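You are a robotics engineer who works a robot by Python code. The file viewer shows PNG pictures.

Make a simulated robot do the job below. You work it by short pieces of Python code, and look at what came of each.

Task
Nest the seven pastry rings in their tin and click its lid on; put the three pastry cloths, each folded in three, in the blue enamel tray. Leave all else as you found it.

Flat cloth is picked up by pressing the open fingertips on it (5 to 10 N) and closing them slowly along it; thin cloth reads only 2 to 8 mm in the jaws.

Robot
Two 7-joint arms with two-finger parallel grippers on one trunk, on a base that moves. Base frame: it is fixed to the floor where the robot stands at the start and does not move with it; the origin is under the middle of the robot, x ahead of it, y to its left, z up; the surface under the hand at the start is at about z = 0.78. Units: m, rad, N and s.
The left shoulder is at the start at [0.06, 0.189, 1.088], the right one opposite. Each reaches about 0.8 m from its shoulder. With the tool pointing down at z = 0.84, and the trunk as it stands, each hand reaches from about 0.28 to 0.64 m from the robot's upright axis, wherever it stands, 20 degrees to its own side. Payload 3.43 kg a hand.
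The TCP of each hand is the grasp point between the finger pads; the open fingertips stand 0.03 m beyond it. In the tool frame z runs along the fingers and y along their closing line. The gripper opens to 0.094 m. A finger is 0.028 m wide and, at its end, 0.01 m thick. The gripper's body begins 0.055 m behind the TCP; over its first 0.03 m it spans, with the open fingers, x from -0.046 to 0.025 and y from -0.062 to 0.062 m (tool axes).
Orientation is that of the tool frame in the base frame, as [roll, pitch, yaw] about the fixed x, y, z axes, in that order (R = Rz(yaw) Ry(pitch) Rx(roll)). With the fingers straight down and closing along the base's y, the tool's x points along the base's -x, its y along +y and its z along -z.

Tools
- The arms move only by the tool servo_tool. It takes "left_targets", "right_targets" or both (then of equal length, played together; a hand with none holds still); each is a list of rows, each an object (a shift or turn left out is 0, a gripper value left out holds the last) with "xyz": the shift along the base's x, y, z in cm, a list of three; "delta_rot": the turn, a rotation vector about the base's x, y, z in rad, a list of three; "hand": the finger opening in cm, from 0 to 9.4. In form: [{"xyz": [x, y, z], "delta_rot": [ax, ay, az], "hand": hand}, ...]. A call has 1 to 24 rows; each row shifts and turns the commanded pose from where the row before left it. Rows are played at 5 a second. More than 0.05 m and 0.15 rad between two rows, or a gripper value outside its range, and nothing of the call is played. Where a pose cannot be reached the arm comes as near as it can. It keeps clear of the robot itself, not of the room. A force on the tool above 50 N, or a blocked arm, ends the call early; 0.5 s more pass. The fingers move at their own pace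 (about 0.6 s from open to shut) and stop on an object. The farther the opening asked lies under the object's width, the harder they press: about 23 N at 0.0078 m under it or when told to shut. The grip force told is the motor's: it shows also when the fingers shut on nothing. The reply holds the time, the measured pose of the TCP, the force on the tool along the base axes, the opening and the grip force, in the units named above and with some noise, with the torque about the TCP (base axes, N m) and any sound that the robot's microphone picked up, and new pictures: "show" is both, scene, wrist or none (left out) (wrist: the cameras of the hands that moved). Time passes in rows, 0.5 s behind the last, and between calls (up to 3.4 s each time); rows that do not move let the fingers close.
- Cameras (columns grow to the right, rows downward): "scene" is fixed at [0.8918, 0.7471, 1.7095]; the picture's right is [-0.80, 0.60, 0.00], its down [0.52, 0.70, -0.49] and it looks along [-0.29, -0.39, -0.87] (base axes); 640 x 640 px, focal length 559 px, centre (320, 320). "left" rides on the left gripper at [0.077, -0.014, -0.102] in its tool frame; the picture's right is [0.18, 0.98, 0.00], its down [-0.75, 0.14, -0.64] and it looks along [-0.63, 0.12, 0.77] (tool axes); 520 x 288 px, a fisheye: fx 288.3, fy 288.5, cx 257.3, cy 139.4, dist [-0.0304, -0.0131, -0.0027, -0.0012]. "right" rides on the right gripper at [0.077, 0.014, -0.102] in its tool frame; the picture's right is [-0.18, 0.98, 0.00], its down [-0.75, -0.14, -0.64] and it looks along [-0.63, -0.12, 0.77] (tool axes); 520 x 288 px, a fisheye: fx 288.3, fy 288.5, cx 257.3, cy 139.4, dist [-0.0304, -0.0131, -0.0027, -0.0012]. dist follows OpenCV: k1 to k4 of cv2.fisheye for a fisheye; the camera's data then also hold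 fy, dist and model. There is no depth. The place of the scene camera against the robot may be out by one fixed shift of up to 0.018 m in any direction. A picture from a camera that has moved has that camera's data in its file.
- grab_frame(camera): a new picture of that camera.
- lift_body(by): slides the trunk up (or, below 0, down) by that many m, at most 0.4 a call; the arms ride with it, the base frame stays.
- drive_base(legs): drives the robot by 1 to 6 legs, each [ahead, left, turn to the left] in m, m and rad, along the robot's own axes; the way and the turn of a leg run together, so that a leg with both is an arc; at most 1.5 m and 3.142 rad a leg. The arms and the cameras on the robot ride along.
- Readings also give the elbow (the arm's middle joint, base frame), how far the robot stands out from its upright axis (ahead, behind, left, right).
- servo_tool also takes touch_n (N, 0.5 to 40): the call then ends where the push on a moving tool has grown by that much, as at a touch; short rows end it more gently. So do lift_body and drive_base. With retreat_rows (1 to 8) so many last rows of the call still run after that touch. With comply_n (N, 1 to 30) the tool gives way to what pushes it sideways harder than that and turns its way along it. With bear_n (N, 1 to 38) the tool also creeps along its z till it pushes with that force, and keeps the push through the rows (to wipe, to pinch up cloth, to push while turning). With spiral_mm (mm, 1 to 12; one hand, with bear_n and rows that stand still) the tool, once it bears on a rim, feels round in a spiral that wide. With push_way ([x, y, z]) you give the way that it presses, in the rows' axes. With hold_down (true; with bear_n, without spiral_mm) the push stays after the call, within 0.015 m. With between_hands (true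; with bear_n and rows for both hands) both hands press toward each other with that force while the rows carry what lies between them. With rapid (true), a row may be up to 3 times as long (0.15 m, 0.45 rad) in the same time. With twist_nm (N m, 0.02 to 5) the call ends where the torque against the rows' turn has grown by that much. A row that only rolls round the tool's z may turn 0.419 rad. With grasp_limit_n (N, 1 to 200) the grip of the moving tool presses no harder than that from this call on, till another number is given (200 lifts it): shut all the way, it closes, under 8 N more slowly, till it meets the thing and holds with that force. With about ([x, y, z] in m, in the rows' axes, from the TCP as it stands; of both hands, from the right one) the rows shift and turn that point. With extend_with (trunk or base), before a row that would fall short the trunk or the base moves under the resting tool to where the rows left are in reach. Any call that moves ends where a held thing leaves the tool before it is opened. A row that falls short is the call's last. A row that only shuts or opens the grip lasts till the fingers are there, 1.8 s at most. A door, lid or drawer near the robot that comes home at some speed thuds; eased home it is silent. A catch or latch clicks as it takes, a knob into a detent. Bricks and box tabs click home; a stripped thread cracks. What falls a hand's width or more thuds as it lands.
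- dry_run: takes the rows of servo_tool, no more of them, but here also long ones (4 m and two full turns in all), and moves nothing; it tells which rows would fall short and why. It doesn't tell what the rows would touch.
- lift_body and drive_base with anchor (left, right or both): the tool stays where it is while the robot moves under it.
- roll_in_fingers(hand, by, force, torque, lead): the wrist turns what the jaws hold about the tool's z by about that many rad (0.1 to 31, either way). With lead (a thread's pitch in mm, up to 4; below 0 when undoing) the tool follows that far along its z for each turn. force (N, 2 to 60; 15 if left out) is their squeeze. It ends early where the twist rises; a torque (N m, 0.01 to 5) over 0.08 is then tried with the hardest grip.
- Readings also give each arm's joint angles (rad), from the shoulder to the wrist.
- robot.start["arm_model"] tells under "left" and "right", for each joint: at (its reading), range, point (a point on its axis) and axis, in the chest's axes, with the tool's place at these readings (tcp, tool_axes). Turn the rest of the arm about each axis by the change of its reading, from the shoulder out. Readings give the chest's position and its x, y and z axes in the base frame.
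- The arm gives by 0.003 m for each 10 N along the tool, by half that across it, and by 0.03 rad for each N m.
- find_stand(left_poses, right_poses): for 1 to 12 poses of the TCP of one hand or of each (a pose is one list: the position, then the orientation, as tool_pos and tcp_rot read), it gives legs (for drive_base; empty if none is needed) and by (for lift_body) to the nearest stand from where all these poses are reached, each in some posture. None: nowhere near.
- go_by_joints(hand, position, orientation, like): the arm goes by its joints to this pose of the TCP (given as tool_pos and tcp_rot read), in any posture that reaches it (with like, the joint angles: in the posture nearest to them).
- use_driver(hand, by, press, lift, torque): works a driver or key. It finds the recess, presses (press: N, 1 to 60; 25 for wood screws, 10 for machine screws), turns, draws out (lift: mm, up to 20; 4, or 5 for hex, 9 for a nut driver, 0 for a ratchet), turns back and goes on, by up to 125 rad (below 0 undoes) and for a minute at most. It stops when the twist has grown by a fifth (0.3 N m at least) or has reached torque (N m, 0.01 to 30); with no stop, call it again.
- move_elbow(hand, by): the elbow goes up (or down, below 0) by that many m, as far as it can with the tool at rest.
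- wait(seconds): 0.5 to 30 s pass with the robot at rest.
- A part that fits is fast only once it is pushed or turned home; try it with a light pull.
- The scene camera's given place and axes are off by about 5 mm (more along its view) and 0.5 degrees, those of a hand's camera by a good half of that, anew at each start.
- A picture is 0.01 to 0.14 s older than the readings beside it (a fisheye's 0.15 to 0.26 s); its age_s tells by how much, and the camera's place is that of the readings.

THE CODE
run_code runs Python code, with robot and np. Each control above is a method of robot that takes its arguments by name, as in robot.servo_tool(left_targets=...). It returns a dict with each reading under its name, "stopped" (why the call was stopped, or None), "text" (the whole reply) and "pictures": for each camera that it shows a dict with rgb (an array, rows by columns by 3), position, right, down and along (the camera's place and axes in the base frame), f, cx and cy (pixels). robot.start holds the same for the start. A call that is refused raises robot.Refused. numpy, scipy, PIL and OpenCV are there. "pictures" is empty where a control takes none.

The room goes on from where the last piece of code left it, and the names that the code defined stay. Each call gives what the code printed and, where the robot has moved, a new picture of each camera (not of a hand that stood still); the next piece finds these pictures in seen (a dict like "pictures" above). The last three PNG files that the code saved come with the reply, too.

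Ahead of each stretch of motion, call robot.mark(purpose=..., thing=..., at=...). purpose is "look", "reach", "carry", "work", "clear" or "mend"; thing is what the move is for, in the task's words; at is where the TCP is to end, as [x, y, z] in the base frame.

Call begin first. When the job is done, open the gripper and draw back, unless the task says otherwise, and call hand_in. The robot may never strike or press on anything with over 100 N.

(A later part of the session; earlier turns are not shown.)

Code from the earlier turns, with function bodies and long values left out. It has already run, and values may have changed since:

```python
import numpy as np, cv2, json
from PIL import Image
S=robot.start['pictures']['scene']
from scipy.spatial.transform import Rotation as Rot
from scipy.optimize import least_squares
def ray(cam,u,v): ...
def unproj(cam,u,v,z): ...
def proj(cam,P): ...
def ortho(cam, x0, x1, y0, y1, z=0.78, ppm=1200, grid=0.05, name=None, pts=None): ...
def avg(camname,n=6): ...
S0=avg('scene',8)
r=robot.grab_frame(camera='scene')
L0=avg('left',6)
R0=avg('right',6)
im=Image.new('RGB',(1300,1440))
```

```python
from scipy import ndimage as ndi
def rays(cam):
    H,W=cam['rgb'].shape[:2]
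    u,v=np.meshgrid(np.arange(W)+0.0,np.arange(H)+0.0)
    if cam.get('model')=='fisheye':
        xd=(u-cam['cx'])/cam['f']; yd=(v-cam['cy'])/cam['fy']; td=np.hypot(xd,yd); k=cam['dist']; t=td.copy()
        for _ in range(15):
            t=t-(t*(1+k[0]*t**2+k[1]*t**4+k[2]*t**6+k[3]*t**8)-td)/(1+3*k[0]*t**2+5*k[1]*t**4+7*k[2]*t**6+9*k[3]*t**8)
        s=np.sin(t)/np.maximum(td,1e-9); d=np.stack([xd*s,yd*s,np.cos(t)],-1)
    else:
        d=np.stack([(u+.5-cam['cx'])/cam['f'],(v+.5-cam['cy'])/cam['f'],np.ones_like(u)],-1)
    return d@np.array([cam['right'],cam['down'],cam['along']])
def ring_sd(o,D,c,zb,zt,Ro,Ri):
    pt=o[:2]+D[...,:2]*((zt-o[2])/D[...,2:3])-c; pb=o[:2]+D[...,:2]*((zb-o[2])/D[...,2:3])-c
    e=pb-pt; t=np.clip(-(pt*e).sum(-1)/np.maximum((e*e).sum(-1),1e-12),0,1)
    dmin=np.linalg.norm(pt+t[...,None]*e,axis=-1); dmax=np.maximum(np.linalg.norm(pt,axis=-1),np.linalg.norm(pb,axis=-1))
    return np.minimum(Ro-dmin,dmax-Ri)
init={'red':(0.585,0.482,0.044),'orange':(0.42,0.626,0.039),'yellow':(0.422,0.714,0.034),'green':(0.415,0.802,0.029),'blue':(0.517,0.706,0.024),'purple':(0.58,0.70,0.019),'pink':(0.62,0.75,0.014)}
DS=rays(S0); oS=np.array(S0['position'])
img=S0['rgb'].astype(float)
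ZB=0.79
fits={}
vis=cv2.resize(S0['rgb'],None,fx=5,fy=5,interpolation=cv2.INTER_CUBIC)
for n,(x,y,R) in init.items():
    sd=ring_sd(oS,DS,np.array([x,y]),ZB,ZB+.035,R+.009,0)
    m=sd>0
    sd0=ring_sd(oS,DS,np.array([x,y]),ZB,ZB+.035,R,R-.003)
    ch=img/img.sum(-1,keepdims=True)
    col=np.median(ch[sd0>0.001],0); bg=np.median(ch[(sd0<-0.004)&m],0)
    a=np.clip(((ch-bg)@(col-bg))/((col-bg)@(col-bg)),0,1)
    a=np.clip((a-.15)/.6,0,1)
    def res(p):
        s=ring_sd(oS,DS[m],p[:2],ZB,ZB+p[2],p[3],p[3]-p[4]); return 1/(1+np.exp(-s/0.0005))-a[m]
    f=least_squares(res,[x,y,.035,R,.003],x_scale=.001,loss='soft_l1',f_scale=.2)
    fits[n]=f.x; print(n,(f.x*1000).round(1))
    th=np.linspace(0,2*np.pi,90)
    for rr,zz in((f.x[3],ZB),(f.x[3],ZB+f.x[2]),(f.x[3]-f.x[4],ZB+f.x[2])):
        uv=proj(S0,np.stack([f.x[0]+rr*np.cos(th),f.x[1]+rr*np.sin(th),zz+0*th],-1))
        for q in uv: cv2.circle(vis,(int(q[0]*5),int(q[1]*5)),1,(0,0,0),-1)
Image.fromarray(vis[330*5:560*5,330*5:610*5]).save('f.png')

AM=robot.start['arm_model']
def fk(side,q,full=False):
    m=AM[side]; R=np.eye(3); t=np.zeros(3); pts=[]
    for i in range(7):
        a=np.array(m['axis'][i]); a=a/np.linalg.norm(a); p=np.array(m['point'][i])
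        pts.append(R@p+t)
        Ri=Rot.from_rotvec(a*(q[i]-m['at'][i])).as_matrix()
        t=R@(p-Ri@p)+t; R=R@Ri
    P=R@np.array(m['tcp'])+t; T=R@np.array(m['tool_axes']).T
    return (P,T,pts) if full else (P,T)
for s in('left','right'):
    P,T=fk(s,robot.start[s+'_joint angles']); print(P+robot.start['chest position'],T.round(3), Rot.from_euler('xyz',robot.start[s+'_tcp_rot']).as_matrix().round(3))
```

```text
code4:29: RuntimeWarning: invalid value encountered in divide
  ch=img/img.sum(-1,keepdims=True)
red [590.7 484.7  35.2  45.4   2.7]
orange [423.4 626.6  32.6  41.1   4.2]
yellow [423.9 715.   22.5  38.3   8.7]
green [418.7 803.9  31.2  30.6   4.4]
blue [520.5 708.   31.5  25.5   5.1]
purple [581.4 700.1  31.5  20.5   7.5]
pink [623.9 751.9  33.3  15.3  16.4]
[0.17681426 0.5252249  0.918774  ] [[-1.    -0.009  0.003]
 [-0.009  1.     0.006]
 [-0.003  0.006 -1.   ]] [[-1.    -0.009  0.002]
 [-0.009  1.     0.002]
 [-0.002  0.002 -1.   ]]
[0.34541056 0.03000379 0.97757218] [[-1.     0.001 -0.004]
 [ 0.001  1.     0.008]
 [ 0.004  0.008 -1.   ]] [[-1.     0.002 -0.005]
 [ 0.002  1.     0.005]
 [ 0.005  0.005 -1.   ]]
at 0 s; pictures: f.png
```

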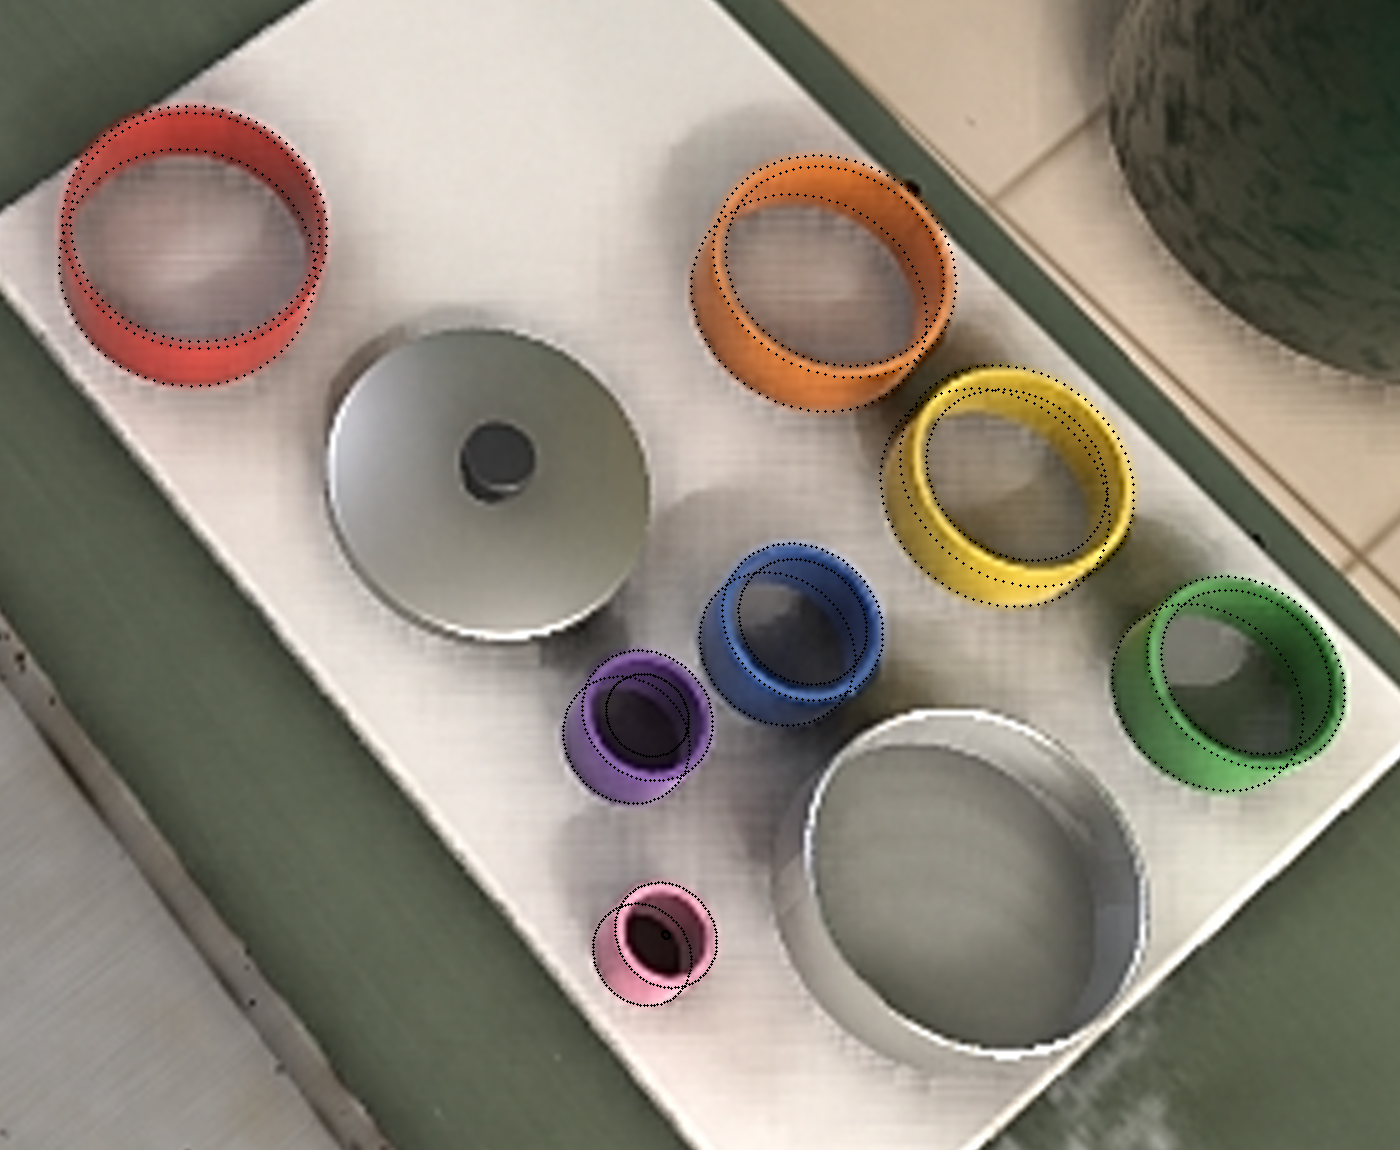

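```python
ST={'r':robot.start}
def upd(r):
    ST['r']=r; return r
def pose(s):
    r=ST['r']; return np.array(r[s+'_tool_pos'],float),Rot.from_euler('xyz',r[s+'_tcp_rot'])
RD=Rot.from_matrix(np.diag([-1.,1,-1]))
def ori(yaw=0,tilt=0,roll=0):
    # degrees; tilt>0: fingers point ahead (along the yawed x); roll>0: fingers point to the yawed +y
    return Rot.from_euler('z',yaw,degrees=True)*Rot.from_euler('y',-tilt,degrees=True)*Rot.from_euler('x',roll,degrees=True)*RD
def show(r,sides=('left','right')):
    print('t',r['clock'],'stopped:',r['stopped'],'base',r['robot x, y, heading'],'chest z',r['chest position'][2])
    for s in sides:
        e=(Rot.from_euler('xyz',r[s+'_tcp_rot'])*RD.inv()).as_euler('ZYX',degrees=True)
        print(' ',s,r[s+'_tool_pos'],'yaw/tilt/roll',(e*[1,-1,1]).round(1),'F',r[s+'_ft_force'],'w',r[s+'_width'],'g',r[s+'_grasp_force'])
    known=set(robot.start.keys())
    for k in r:
        if k not in known: print('  *',k,r[k])
from scipy.spatial.transform import Slerp
def dense(start,wps,blend):
    # wps: list of (pos,Rot,grip cm or None); returns samples per segment parameter
    P=[np.array(start[0],float)]; R=[start[1]]; G=[start[2]]
    for w in wps:
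        P.append(np.array(w[0],float) if w[0] is not None else P[-1]); R.append(w[1] if len(w)>1 and w[1] is not None else R[-1]); G.append(w[2] if len(w)>2 and w[2] is not None else G[-1])
    n=len(wps); u=np.linspace(0,n,n*200+1)
    P=np.array(P); pos=np.stack([np.interp(u,np.arange(n+1),P[:,i]) for i in range(3)],-1)
    for k in range(1,n):
        l0=np.linalg.norm(P[k]-P[k-1]); l1=np.linalg.norm(P[k+1]-P[k])
        if min(l0,l1)<1e-4 or blend<=0: continue
        a=min(blend/l0,.5); b=min(blend/l1,.5)
        A=P[k]+(P[k-1]-P[k])*a; B=P[k]+(P[k+1]-P[k])*b
        m=(u>=k-a)&(u<=k+b); t=np.where(u[m]<k,.5*(u[m]-(k-a))/a,.5+.5*(u[m]-k)/b)[:,None]
        pos[m]=(1-t)**2*A+2*t*(1-t)*P[k]+t*t*B
    rot=Slerp(np.arange(n+1),Rot.concatenate(R))(u)
    return pos,rot,np.interp(u,np.arange(n+1),G)
GRIP={'left':9.4,'right':9.4}
def plan(paths,v=0.04,w=0.12,blend=0.04,ease=2.0,nmin=2,starts=None):
    D={s:dense((*(starts[s] if starts else pose(s)),GRIP[s]),wp,blend) for s,wp in paths.items()}
    c=0
    for s,(pos,rot,g) in D.items():
        dp=np.linalg.norm(np.diff(pos,axis=0),axis=1)/v; dr=(rot[1:]*rot[:-1].inv()).magnitude()/w
        c=np.maximum(c,np.maximum(dp,dr))
    c=np.r_[0,np.cumsum(c+1e-7)]; L=c[-1]
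    N=max(nmin,int(np.ceil(L+ease)))
    t=np.linspace(0,N,N*50+1); e=min(ease,N/2)
    vel=np.minimum(1,np.minimum(t,N-t)/e+1e-6) if e>0 else np.ones_like(t)
    sN=np.r_[0,np.cumsum((vel[1:]+vel[:-1])/2)]; sN=sN[::50]/sN[-1]*L
    fi=np.interp(sN,c,np.arange(len(c))); out={}
    for s,(pos,rot,g) in D.items():
        ar=np.arange(len(c)); p=np.stack([np.interp(fi,ar,pos[:,i]) for i in range(3)],-1); rr=Slerp(ar,rot)(np.clip(fi,0,len(c)-1)); gg=np.interp(fi,ar,g)
        rows=[]
        for i in range(N):
            row={'xyz':[round(float(x),3) for x in (p[i+1]-p[i])*100],'delta_rot':[round(float(x),5) for x in (rr[i+1]*rr[i].inv()).as_rotvec()]}
            if abs(gg[i+1]-gg[i])>1e-3: row['hand']=round(float(np.clip(gg[i+1],0,9.4)),2)
            rows.append(row)
        out[s]=rows
    return out,{s:float(D[s][2][-1]) for s in D}
def run(rows,**kw):
    N=len(next(iter(rows.values()))); k=int(np.ceil(N/24)); step=int(np.ceil(N/k))
    for i in range(0,N,step):
        r=upd(robot.servo_tool(**{s+'_targets':x[i:i+step] for s,x in rows.items()},**kw))
        if r['stopped']: break
    for s,x in rows.items():
        for row in x:
            if 'hand' in row: GRIP[s]=row['hand']
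    return r
def go(v=0.04,w=0.12,blend=0.04,ease=2.0,nmin=2,left=None,right=None,quiet=False,kw={}):
    paths={s:p for s,p in(('left',left),('right',right)) if p is not None}
    rows,g=plan(paths,v,w,blend,ease,nmin)
    r=run(rows,**kw)
    if not quiet: print('rows',len(next(iter(rows.values())))); show(r,tuple(paths))
    return r
def dry(v=0.04,w=0.12,blend=0.04,left=None,right=None):
    paths={s:p for s,p in(('left',left),('right',right)) if p is not None}
    rows,g=plan(paths,v,w,blend)
    N=len(next(iter(rows.values())))
    if N>24: rows,g=plan(paths,v*N/20,w*N/20,blend)
    print('N',N,robot.dry_run(**{s+'_targets':x for s,x in rows.items()})['text'])
def grip(kw={},**h):
    r=run({s:[{'hand':x}] for s,x in h.items()},**kw); show(r,tuple(h)); return r
robot.mark(purpose='reach',thing='pastry rings',at=[0.26,0.865,0.916])
r=upd(robot.drive_base(legs=[[0.08,0.34,0.003]])); print(r['text'])
```

```text
clock: 2.7
left_tool_pos: [0.2589, 0.8677, 0.9158]
left_tcp_rot: [-3.141, 0.0, -3.131]
left_ft_force: [0.1, 0.4, -0.1]
left_torque: [-0.06, 0.01, 0.01]
left_width: 0.0939
left_grasp_force: 0.1
left_joint angles: [1.237, 0.305, 0.442, 1.829, 0.0, 0.564, -1.23]
left_elbow: [0.2012, 0.7009, 1.332]
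right_tool_pos: [0.429, 0.3732, 0.9768]
right_tcp_rot: [3.138, -0.005, -3.141]
right_ft_force: [-0.3, 0.5, 0.0]
right_torque: [-0.07, -0.06, 0.0]
right_width: 0.0939
right_grasp_force: 0.1
right_joint angles: [-0.649, 0.253, 0.293, 1.855, 0.012, 0.74, 0.642]
right_elbow: [0.264, 0.2439, 1.3589]
trunk travel left (down, up): [-0.66, 0.33]
robot x, y, heading: [0.0814, 0.3393, 0.001]
stands out: [0.4, 0.23, 0.59, 0.28]
chest position: [0.0838, 0.3429, 1.0871]
chest axes: [[1.0, 0.0015, -0.0007], [-0.0016, 1.0, -0.0022], [0.0007, 0.0022, 1.0]]
at 3 s; pictures: scene, right, left
```

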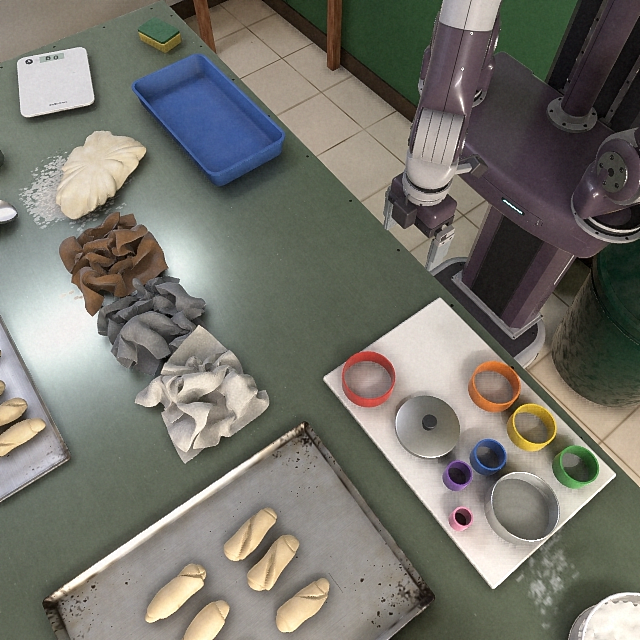

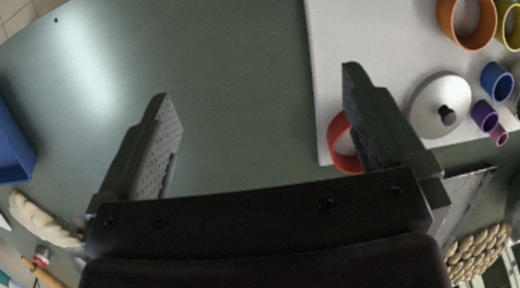

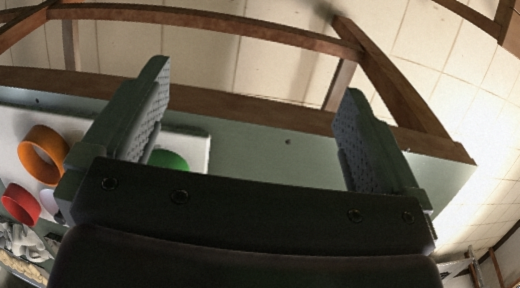

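```python
L1=avg('left',5); R1=avg('right',5)
robot.mark(purpose='reach',thing='red pastry ring',at=[0.588,0.527,0.90])
r=go(left=[([0.588,0.527,0.905],ori(0),3.2)],right=[([0.43,0.20,0.977],ori(0))])
L2=avg('left',6); S2=avg('scene',6)
def big(cam,name,k=3,crop=None):
    im=Image.fromarray(cam['rgb'] if isinstance(cam,dict) else cam)
    if crop: im=im.crop(crop)
    im.resize((int(im.width*k),int(im.height*k)),Image.BICUBIC).save(name)
big(L2,'a.png'); big(R1,'b.png'); big(S2,'c.png',4,(300,260,620,580))
```

```text
rows 14
t 6.5 stopped: None base [0.0814, 0.3393, 0.001] chest z 1.0872
  left [0.5877, 0.5254, 0.9066] yaw/tilt/roll [ 0.1 -0.   0. ] F [-0.1, -0.2, 0.1] w 0.0338 g 0.0
  right [0.4299, 0.1987, 0.9774] yaw/tilt/roll [-0.  -0.1  0.3] F [-0.1, 0.6, 0.1] w 0.0939 g 0.1
  * left joints allow a turn about the tool's z of [2.967, -2.967]
  * right joints allow a turn about the tool's z of [2.793, -3.142]
at 7 s; pictures: scene, right, left, a.png, b.png, c.png
```

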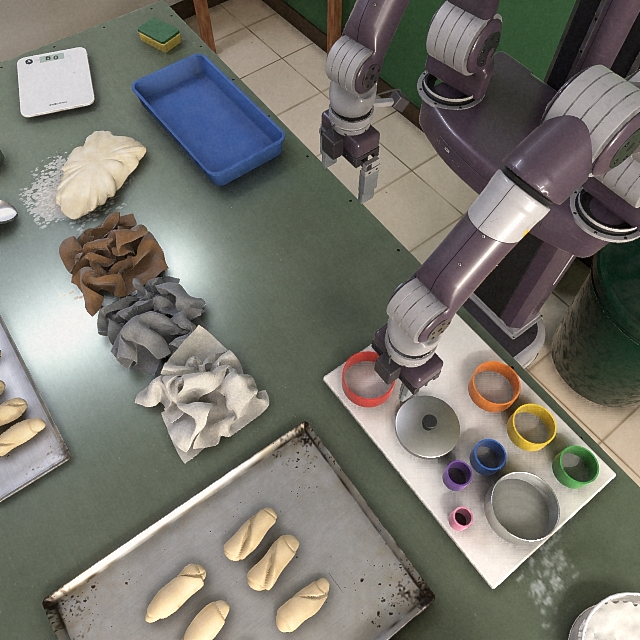

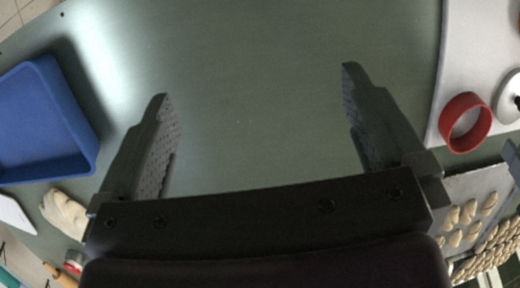

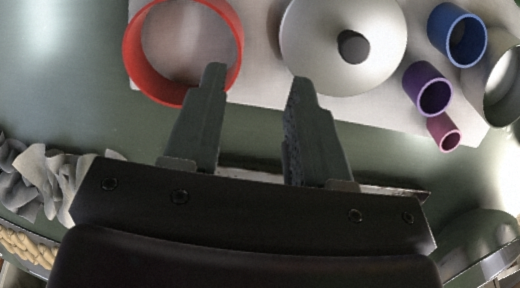

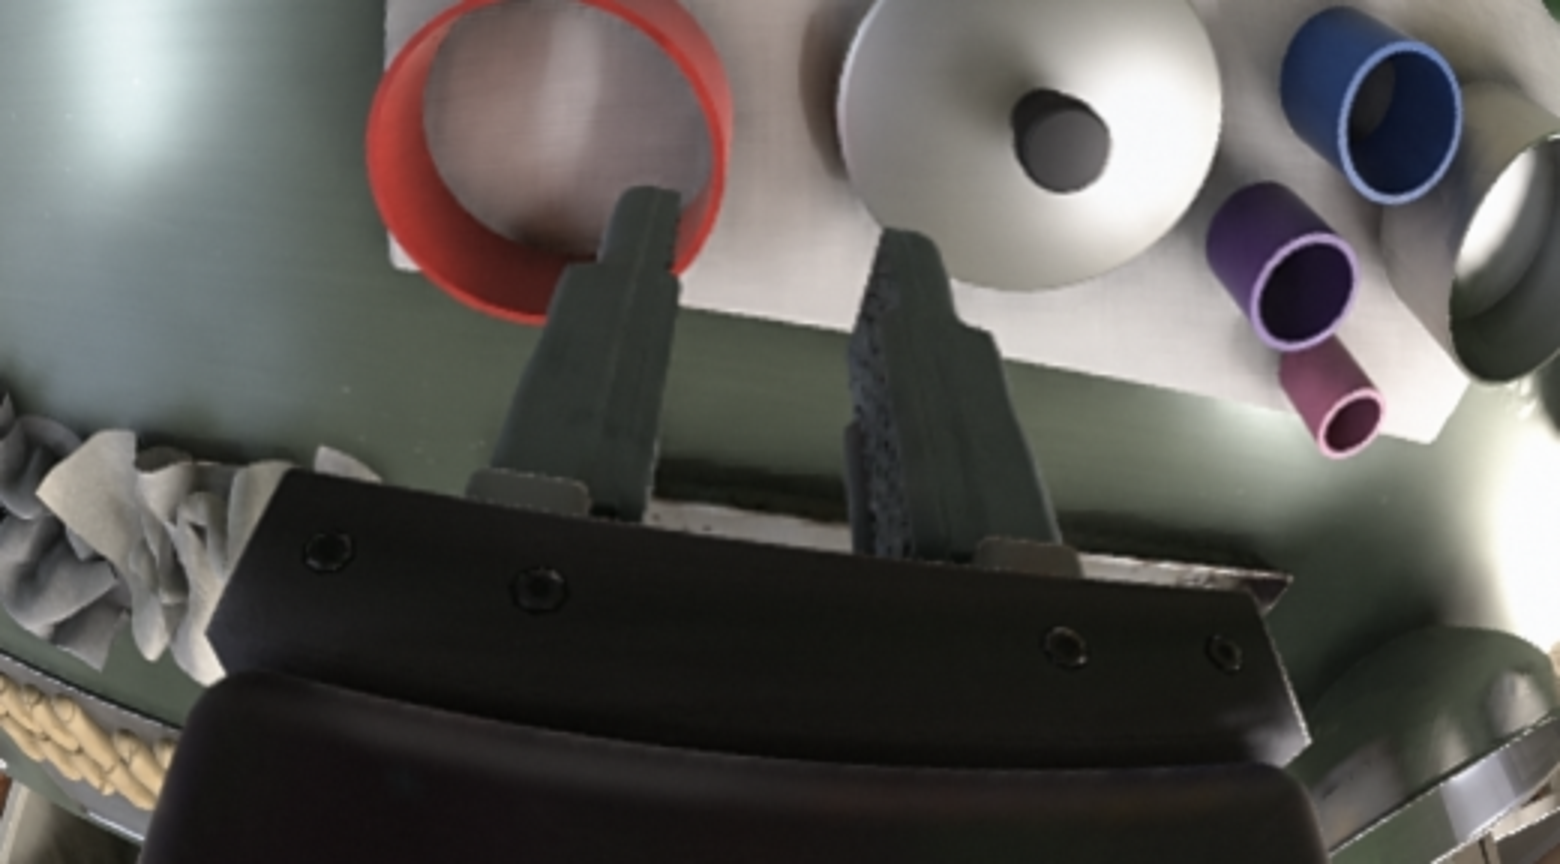

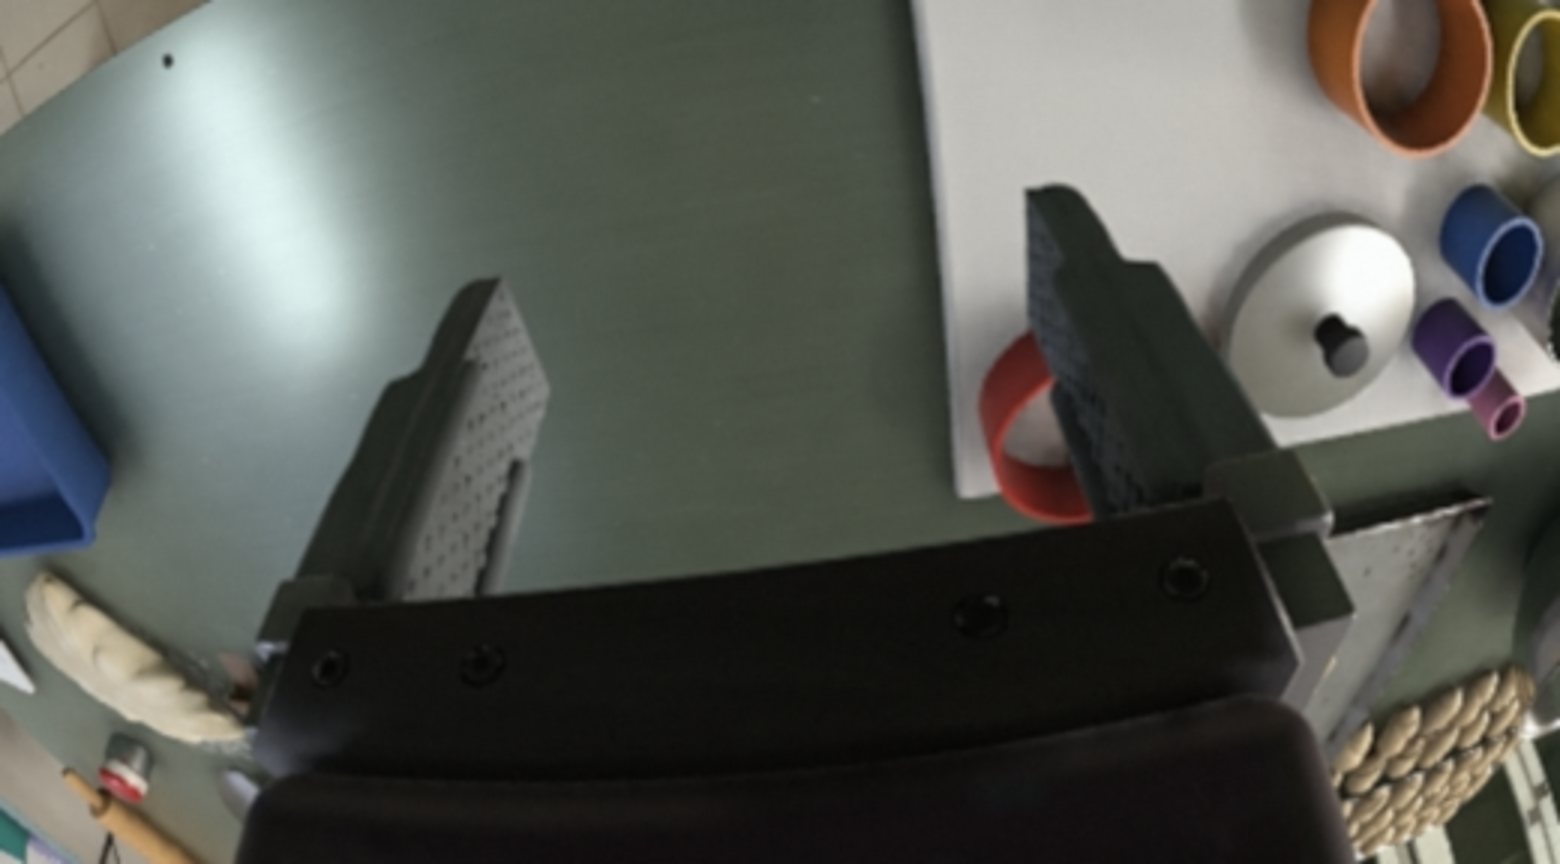

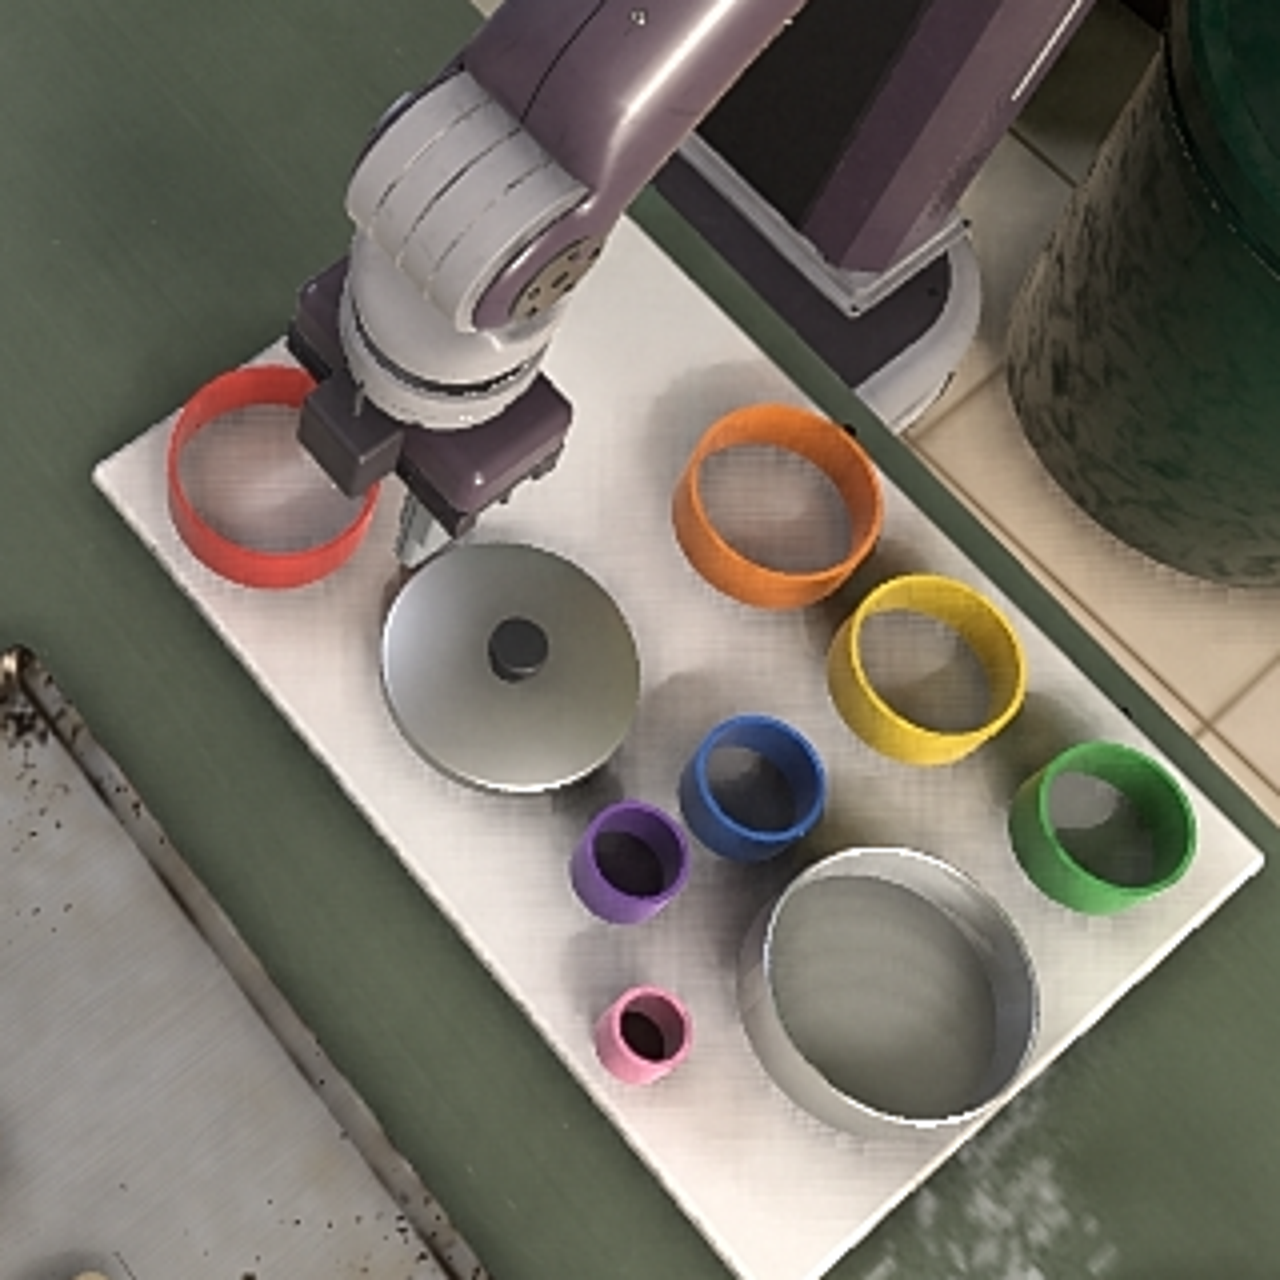

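```python
def campose_tool(cam,P,R):
    c=dict(cam); Ri=R.inv()
    c['position']=Ri.apply(np.array(cam['position'])-P)
    for k in('right','down','along'): c[k]=Ri.apply(cam[k])
    return c
P,R=pose('left'); cT=campose_tool(L2,P,R); print({k:np.round(cT[k],4) for k in('position','right','down','along')})
w=0.0939/2
for p,o in zip([(0.014,-w,.03),(-0.014,-w,.03),(0.014,w,.03),(-0.014,w,.03),(0.014,-.0169,.03),(0.014,.0169,.03),(-0.014,.0169,.03)],[(422/2.5,142/2.5),(423/2.5,243/2.5),(870/2.5,219/2.5),(829/2.5,313/2.5),(681/3,192/3),(884/3,229/3),(848/3,340/3)]):
    print(p,proj(cT,p).round(1),np.round(o,1),unproj(cT,o[0]-.5,o[1]-.5,.03).round(4))
def tri(obs):
    A=np.zeros((3,3)); b=np.zeros(3)
    for cam,u,v in obs:
        d=ray(cam,u,v); M=np.eye(3)-np.outer(d,d); A+=M; b+=M@np.array(cam['position'])
    X=np.linalg.solve(A,b)
    return X,[round(float(np.linalg.norm(np.cross(X-c['position'],ray(c,u,v))))*1000,1) for c,u,v in obs]
def s4(u,v,x0=310,y0=290,k=4): return (S0,x0+u/k,y0+v/k)
def w3(c,u,v,k=3): return (c,u/k-.5,v/k-.5)
pairs={'knob':[s4(480,526),w3(L2,1065,146),w3(R1,1347,351)],'blue':[s4(721,659),w3(L2,1400,121),w3(R1,1509,260)],'purple':[s4(598,732),w3(L2,1304,291),w3(R1,1470,366)],'pink':[s4(614,908),w3(L2,1351,422),w3(R1,1505,413)],'corner':[s4(53,353),w3(L2,391,266),w3(R1,958,497)]}
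for n,o in pairs.items(): print(n,[np.round(x,4) for x in tri(o[:2])],[np.round(x,4) for x in tri(o[1:])],[np.round(x,4) for x in tri([o[0],o[2]])])
big(L0,'a.png',8,(120,40,200,130));big(L0,'b.png',8,(310,70,390,160))
```

```text
{'position': array([ 0.0764, -0.0142, -0.1016]), 'right': array([0.1835, 0.983 , 0.0016]), 'down': array([-0.7537,  0.1418, -0.6417]), 'along': array([-0.631 ,  0.1166,  0.7669])}
(0.014, -0.04695, 0.03) [171.5  56.2] [168.8  56.8] [ 0.0138 -0.0486  0.03  ]
(-0.014, -0.04695, 0.03) [170.1 101.8] [169.2  97.2] [-0.0108 -0.0478  0.03  ]
(0.014, 0.04695, 0.03) [348.1  86. ] [348.   87.6] [0.0132 0.0469 0.03  ]
(-0.014, 0.04695, 0.03) [331.7 126.4] [331.6 125.2] [-0.0129  0.0461  0.03  ]
(0.014, -0.0169, 0.03) [229.5  63.8] [227.  64.] [ 0.0139 -0.0184  0.03  ]
(0.014, 0.0169, 0.03) [295.1  74.9] [294.7  76.3] [0.0134 0.0166 0.03  ]
(-0.014, 0.0169, 0.03) [282.5 118.3] [282.7 113.3] [-0.0104  0.0158  0.03  ]
knob [array([0.5653, 0.6018, 0.8153]), array([8.7, 8.7])] [array([0.5656, 0.5927, 0.8265]), array([3.1, 3.1])] [array([0.5654, 0.6048, 0.8215]), array([5.8, 5.8])]
blue [array([0.5238, 0.7049, 0.8097]), array([7.3, 7.3])] [array([0.5275, 0.691 , 0.8235]), array([3.5, 3.5])] [array([0.5264, 0.7047, 0.8212]), array([5.9, 5.9])]
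purple [array([0.586 , 0.6949, 0.8145]), array([8.2, 8.2])] [array([0.5867, 0.6827, 0.8246]), array([3., 3.])] [array([0.5863, 0.6958, 0.8221]), array([6.2, 6.2])]
pink [array([0.6279, 0.7474, 0.8158]), array([8., 8.])] [array([0.6315, 0.74  , 0.8184]), array([1.9, 1.9])] [array([0.6276, 0.7475, 0.8199]), array([6.8, 6.8])]
corner [array([0.6482, 0.4255, 0.7944]), array([6.2, 6.2])] [array([0.6464, 0.4205, 0.7952]), array([2., 2.])] [array([0.6488, 0.4258, 0.7882]), array([4.1, 4.1])]
at 7 s; pictures: a.png, b.png
```

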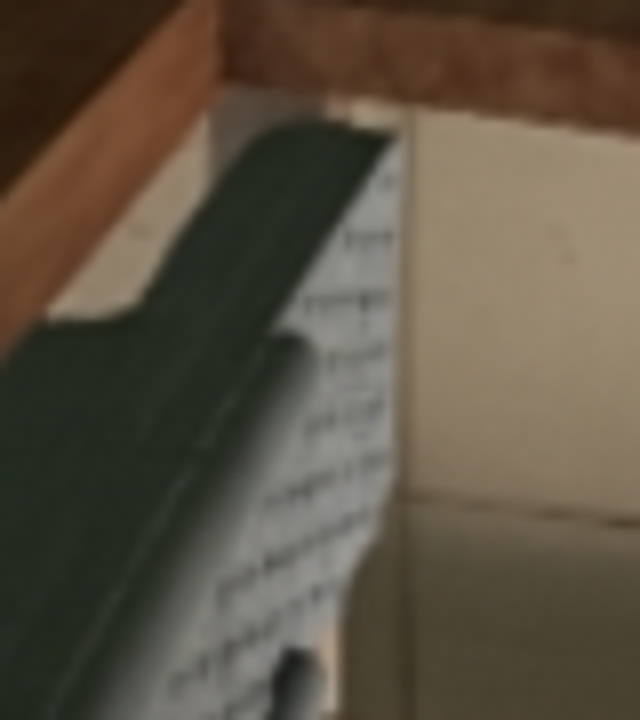

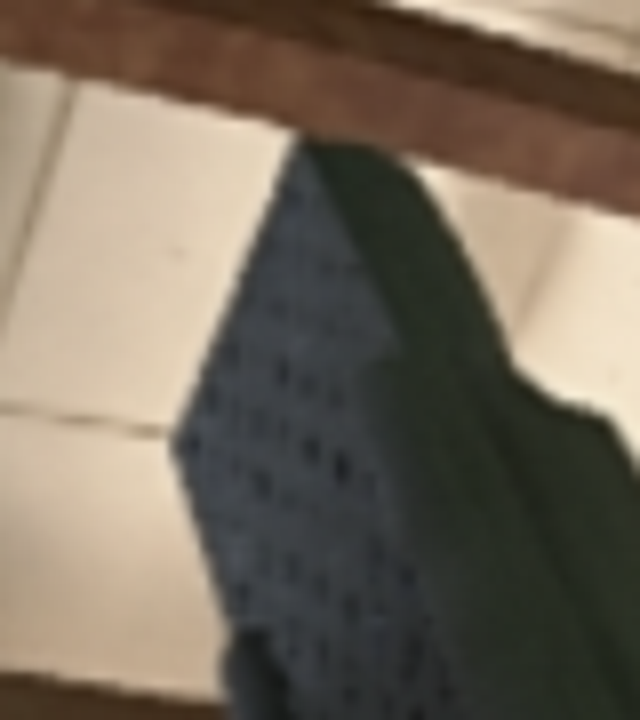

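```python
TH=np.linspace(0,2*np.pi,160,endpoint=False)
def circ(c,z,R,th=TH): return np.stack([c[0]+R*np.cos(th),c[1]+R*np.sin(th),z+0*th],-1)
def gmask(cam,side):
    P,R=cam['tool']; w=cam['w']/2; m=np.zeros(cam['rgb'].shape[:2],np.uint8)
    def box(xs,ys,zs):
        pts=np.array([[x,y,z] for x in np.linspace(*xs,3) for y in np.linspace(*ys,7) for z in np.linspace(*zs,3)])
        uv=proj(cam,R.apply(pts)+P); cv2.fillConvexPoly(m,cv2.convexHull(np.clip(uv,-2000,2000).astype(np.int32)),1)
    for s in(-1,1):
        box((-.015,.015),(s*(w-.001),s*(w+.012)),(0.0,.031)); box((-.016,.016),(s*(w-.001),s*(w+.021)),(-.055,.008))
    if cam.get('model')=='fisheye':
        pts=np.array([[0.02,y,-0.056] for y in np.linspace(-.06,.06,20)]); m[185:]=1
        cv2.fillPoly(m,[np.array([[95,153],[420,192],[440,288],[30,288]] if side=='left' else [[98,199],[412,163],[470,288],[70,288]],np.int32)],1)
    return cv2.dilate(m,np.ones((3,3),np.uint8))>0
def snap(side,n=6):
    c=avg(side,n); c['tool']=pose(side); c['w']=ST['r'][side+'_width']; c['side']=side; c['gm']=gmask(c,side); return c
def samp(img,uv,cam):
    off=0 if cam.get('model')=='fisheye' else -.5
    return np.stack([ndi.map_coordinates(img[...,k],[uv[...,1]+off,uv[...,0]+off],order=1,mode='nearest') for k in range(img.shape[2])],-1)
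def efit(cam,model,p0,search=(8,4,2.5,2),minG=4,prior=None,vis=None,col=(0,255,0),ret=False):
    # model(p)-> (pts Nx3, tangent-shifted pts Nx3, valid N)
    lab=cv2.GaussianBlur(cv2.cvtColor(cam['rgb'].astype(np.float32)/255,cv2.COLOR_RGB2Lab),(0,0),0.6)
    H,W=lab.shape[:2]; p=np.array(p0,float)
    for sr in search:
        X,X2,ok=model(p); uv=proj(cam,X); t=proj(cam,X2)-uv; t/=np.linalg.norm(t,axis=1,keepdims=True)+1e-12; n=np.stack([-t[:,1],t[:,0]],-1)
        ok=ok&(uv[:,0]>3)&(uv[:,0]<W-4)&(uv[:,1]>2)&(uv[:,1]<H-4)
        if 'gm' in cam: ok&=~cam['gm'][np.clip(uv[:,1].astype(int),0,H-1),np.clip(uv[:,0].astype(int),0,W-1)]
        d=np.arange(-sr,sr+.01,.1); Q=uv[:,None]+d[None,:,None]*n[:,None]
        g=np.linalg.norm(samp(lab,Q+.5*n[:,None],cam)-samp(lab,Q-.5*n[:,None],cam),axis=-1)
        g=ndi.gaussian_filter1d(g,3,axis=1,mode='nearest')
        k=np.argmax(g*np.exp(-.5*(d/(sr*1.2))**2),1); ok&=(g[np.arange(len(k)),k]>minG)&(k>0)&(k<len(d)-1)
        E=Q[np.arange(len(k)),k]
        def res(q):
            e=((proj(cam,model(q)[0][ok])-E[ok])*n[ok]).sum(1)
            return e if prior is None else np.r_[e,(q-p0)/prior]
        f=least_squares(res,p,x_scale=.001,loss='cauchy',f_scale=max(.4,sr/5)); p=f.x
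    e=res(p)[:ok.sum()]
    if vis is not None:
        k=vis.shape[1]/W; off=.5 if cam.get('model')=='fisheye' else 0
        X,_,v=model(p)
        for q in proj(cam,X[v]): cv2.circle(vis,(int((q[0]+off)*k),int((q[1]+off)*k)),1,col,-1)
    return p,int(ok.sum()),float(np.median(np.abs(e)))
def ringmodel(cam,fn,occl=()):
    o=np.array(cam['position'])
    def model(p):
        c,zt,h,Ro,Ri=fn(p); c=np.array(c)
        L=[(zt,Ro),(zt,Ri),(zt-h,Ro),(zt-h,Ri)]
        X=np.concatenate([circ(c,z,R) for z,R in L]); X2=np.concatenate([circ(c,z,R,TH+.01) for z,R in L])
        ok=np.abs(ring_sd(o,X-o,c,zt-h,zt,Ro,Ri))<5e-5
        for (c2,zt2,h2,Ro2,Ri2) in occl: ok&=ring_sd(o,X-o,np.array(c2),zt2-h2,zt2,Ro2,Ri2)<-.0012
        return X,X2,ok
    return model
def up(cam,k=3): return cv2.resize(cam['rgb'],None,fx=k,fy=k,interpolation=cv2.INTER_CUBIC)
L2=snap('left',8); vis=up(L2)
RAD={'red':.045,'orange':.040,'yellow':.035,'green':.030,'blue':.025,'purple':.020,'pink':.015}
for n,(u,v) in {'red':(547,155),'blue':(1400,121),'purple':(1304,291),'pink':(1351,422)}.items():
    c=unproj(L2,u/3,v/3,0.825)
    p,k,e=efit(L2,ringmodel(L2,lambda p:(p[:2],p[2],p[3],RAD[n],RAD[n]-p[4])),[c[0],c[1],.825,.035,.003],vis=vis); print(n,(p*1000).round(1),k,round(e,2))
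cs,_=cv2.findContours(cv2.resize(L2['gm'].astype(np.uint8),None,fx=3,fy=3),0,1); cv2.drawContours(vis,cs,-1,(255,255,0),1)
Image.fromarray(vis).save('a.png')
vis=up(S0,5)
SF={}
for n in RAD:
    p,k,e=efit(S0,ringmodel(S0,lambda p:(p[:2],.825,p[2],p[3],p[3]-p[4])),[*fits[n][:2],.035,RAD[n],.003],search=(2,1.5,1.5),vis=vis,col=(0,0,0)); print(n,(p*1000).round(1),k,round(e,2)); SF[n]=p
def cmodel(fn):
    def model(p):
        L=fn(p); X=np.concatenate([circ(c,z,R) for c,z,R,a,b in L]); X2=np.concatenate([circ(c,z,R,TH+.01) for c,z,R,a,b in L])
        ok=np.concatenate([((TH-np.radians(a))%(2*np.pi))<=np.radians(b-a) for c,z,R,a,b in L]); return X,X2,ok
    return model
c=unproj(S0,310+862/4,290+868/4,.83)
p,k,e=efit(S0,cmodel(lambda p:[(p[:2],.79+p[2],p[3],0,360),(p[:2],.792,p[3]-.001,110,250)]),[c[0],c[1],.04,.0505],search=(3,2,1.5),vis=vis,col=(255,0,0)); print('tin',(p*1000).round(1),k,e)
c=unproj(S0,310+471/4,290+545/4,.80)
p,k,e=efit(S0,cmodel(lambda p:[(p[:2],.80,p[2],0,360)]),[c[0],c[1],.054],search=(3,2,1.5),vis=vis,col=(255,0,0)); print('lid',(p*1000).round(1),k,e)
Image.fromarray(vis[330*5:560*5,330*5:610*5]).save('f.png')
```

```text
red [598.7 470.2 822.1  34.1   2.4] 185 0.1
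blue [529.4 694.9 814.5  33.5   4.1] 215 0.18
purple [6.002e+02 7.083e+02 7.946e+02 4.290e+01 1.000e-01] 176 0.19
pink [654.3 780.5 783.3  45.3   3. ] 167 0.25
red [591.1 484.9  33.2  45.7   3. ] 308 0.09
orange [424.8 626.5  33.4  40.8   3.2] 300 0.09
yellow [427.7 716.   33.8  35.7   3. ] 299 0.08
green [420.8 804.1  32.8  30.5   3.1] 286 0.12
blue [522.4 708.3  32.2  25.4   3.3] 290 0.11
purple [583.2 700.4  32.   20.3   3.2] 284 0.12
pink [625.3 751.7  29.3  15.1   3.4] 273 0.2
tin [538.4 795.1  41.1  50.3] 200 0.25005753763795047
lid [561.8 609.2  54.4] 137 0.12010955124366801
at 7 s; pictures: a.png, f.png
```

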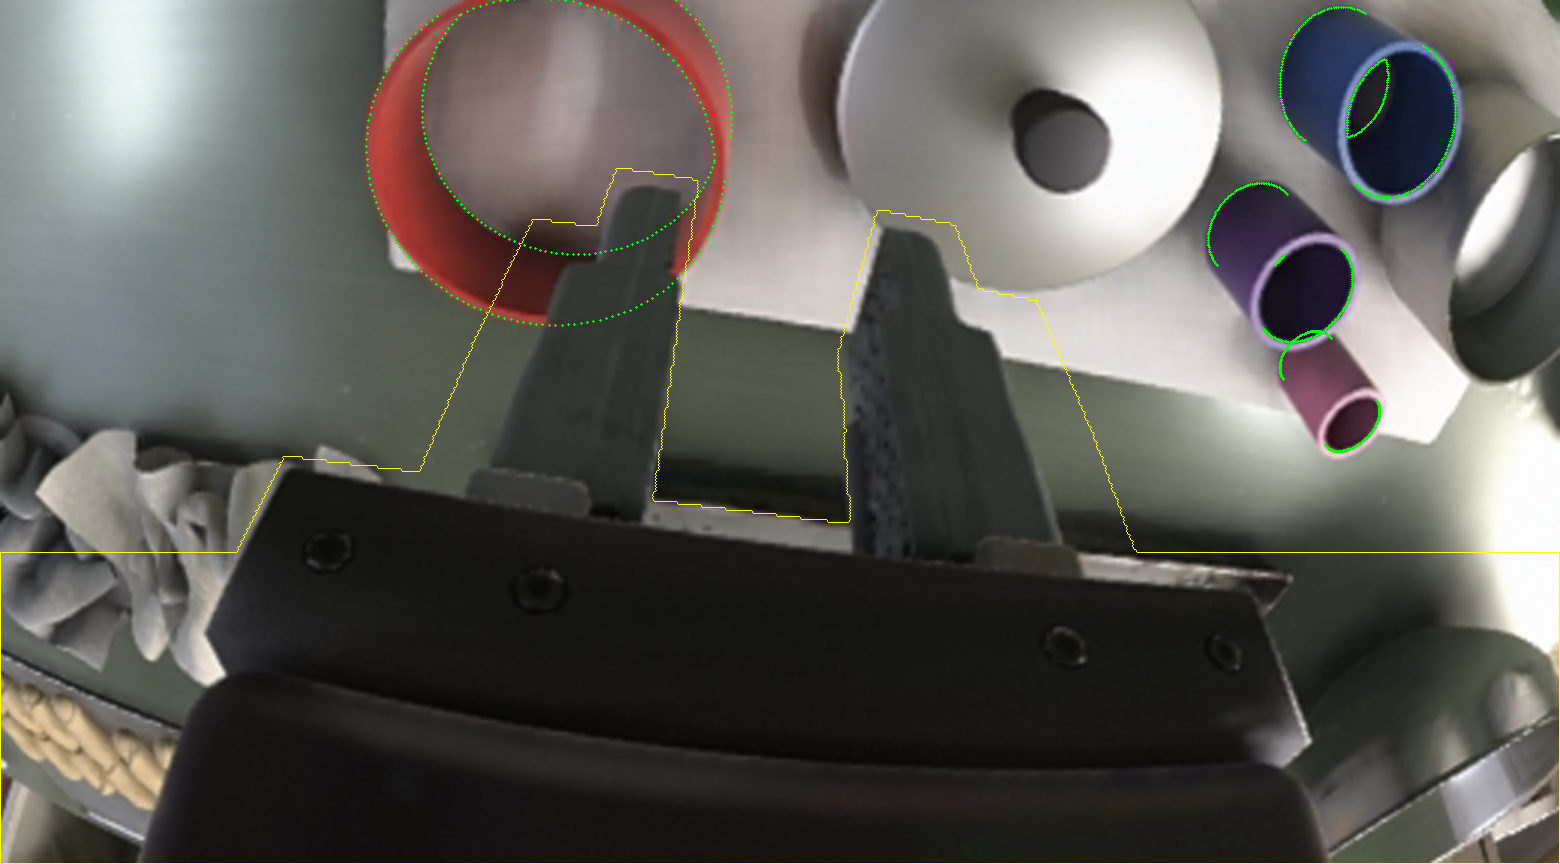

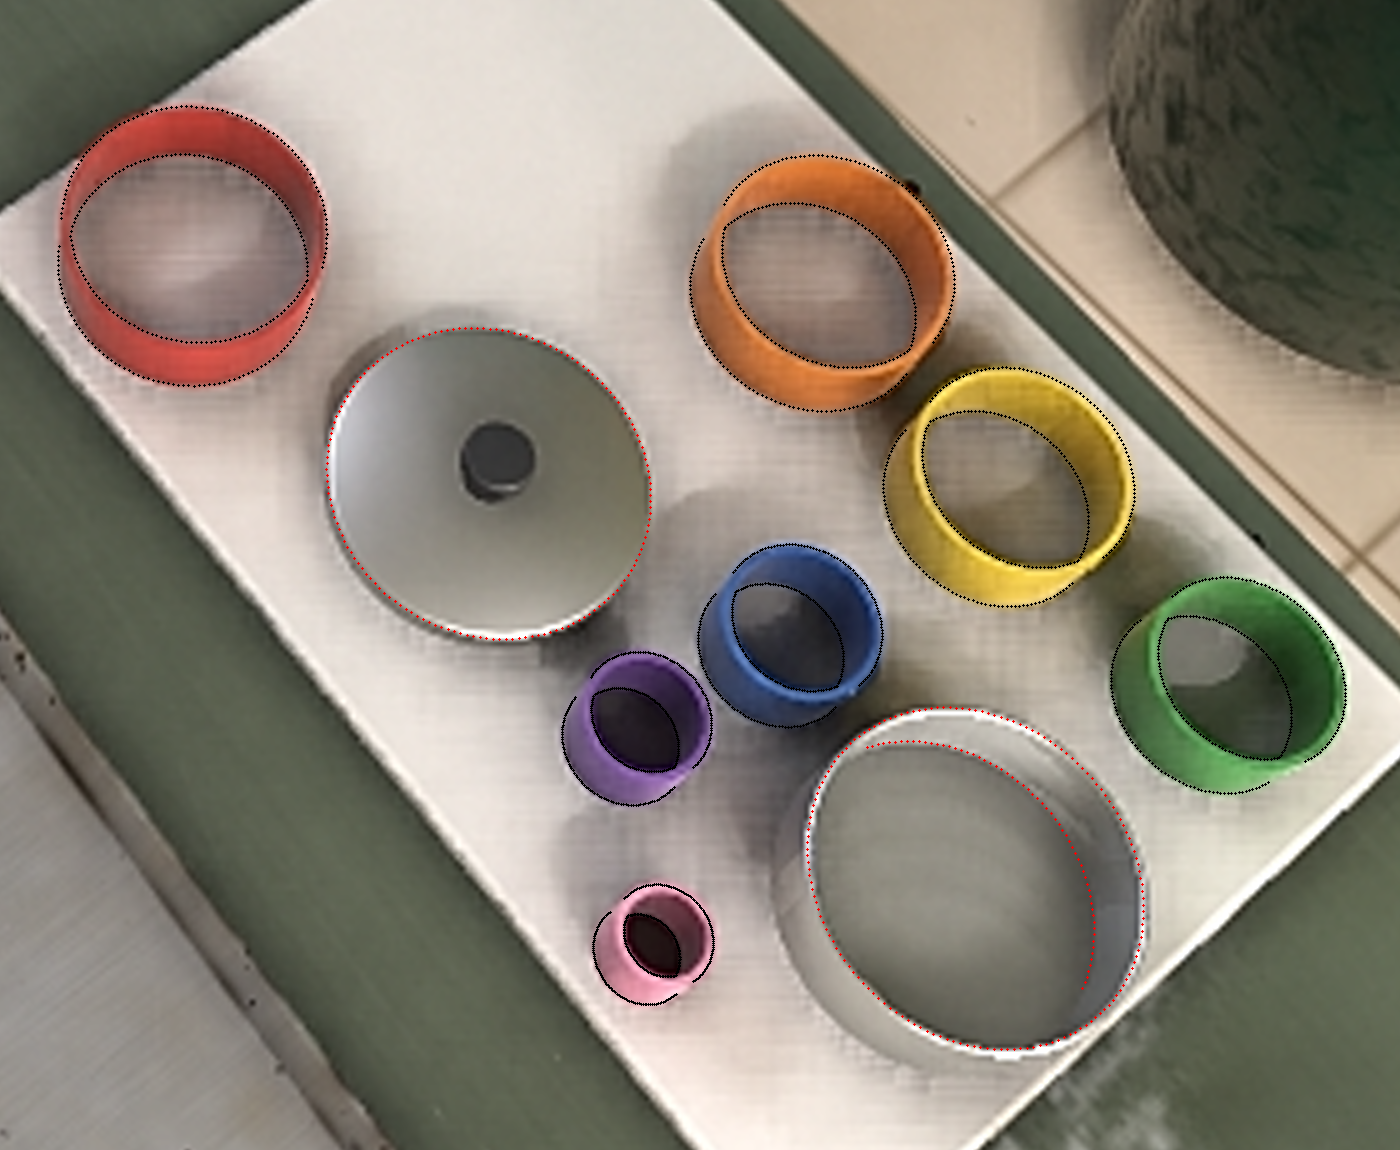

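```python
robot.mark(purpose='reach',thing='red pastry ring',at=[0.5985,0.5136,0.840])
r=go(left=[([0.5985,0.5136,0.872],ori(0),2.4),([0.5985,0.5136,0.840],ori(0))],v=0.025,blend=0.015)
r=grip(left=0)
La=snap('left',3)
if 0.001<r['left_width']<0.009:
    robot.mark(purpose='carry',thing='red pastry ring',at=[0.546,0.824,0.895])
    r=go(left=[([0.5985,0.5136,0.905],),([0.546,0.824,0.905],),([0.546,0.824,0.896],)],blend=0.025)
Lb=snap('left',8); Sb=avg('scene',6)
big(La,'a.png'); big(Lb,'b.png'); big(Sb,'c.png',6,(440,420,640,620))
```

```text
rows 5
t 8.0 stopped: None base [0.0814, 0.3393, 0.001] chest z 1.0872
  left [0.5979, 0.5139, 0.8394] yaw/tilt/roll [ 0.1 -0.2 -0. ] F [-0.1, -0.2, 0.1] w 0.0236 g 0.0
  * left joints allow a turn about the tool's z of [2.967, -2.967]
t 8.7 stopped: None base [0.0814, 0.3393, 0.001] chest z 1.0872
  left [0.5983, 0.5139, 0.8394] yaw/tilt/roll [ 0.1 -0.3 -0. ] F [0.2, 0.0, -0.1] w 0.0037 g 23.0
  * left_mean force [-0.09, -0.16, 0.08]
  * right_mean force [-0.14, 0.64, 0.3]
  * left joints allow a turn about the tool's z of [2.967, -2.967]
rows 12
t 12.3 stopped: None base [0.0814, 0.3393, 0.001] chest z 1.0872
  left [0.5462, 0.8237, 0.8966] yaw/tilt/roll [ 0.  -0.   0.1] F [-0.2, 0.0, -0.4] w 0.0037 g 23.3
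  * left joints allow a turn about the tool's z of [2.269, -3.491]
at 12 s; pictures: scene, left, a.png, b.png, c.png
```

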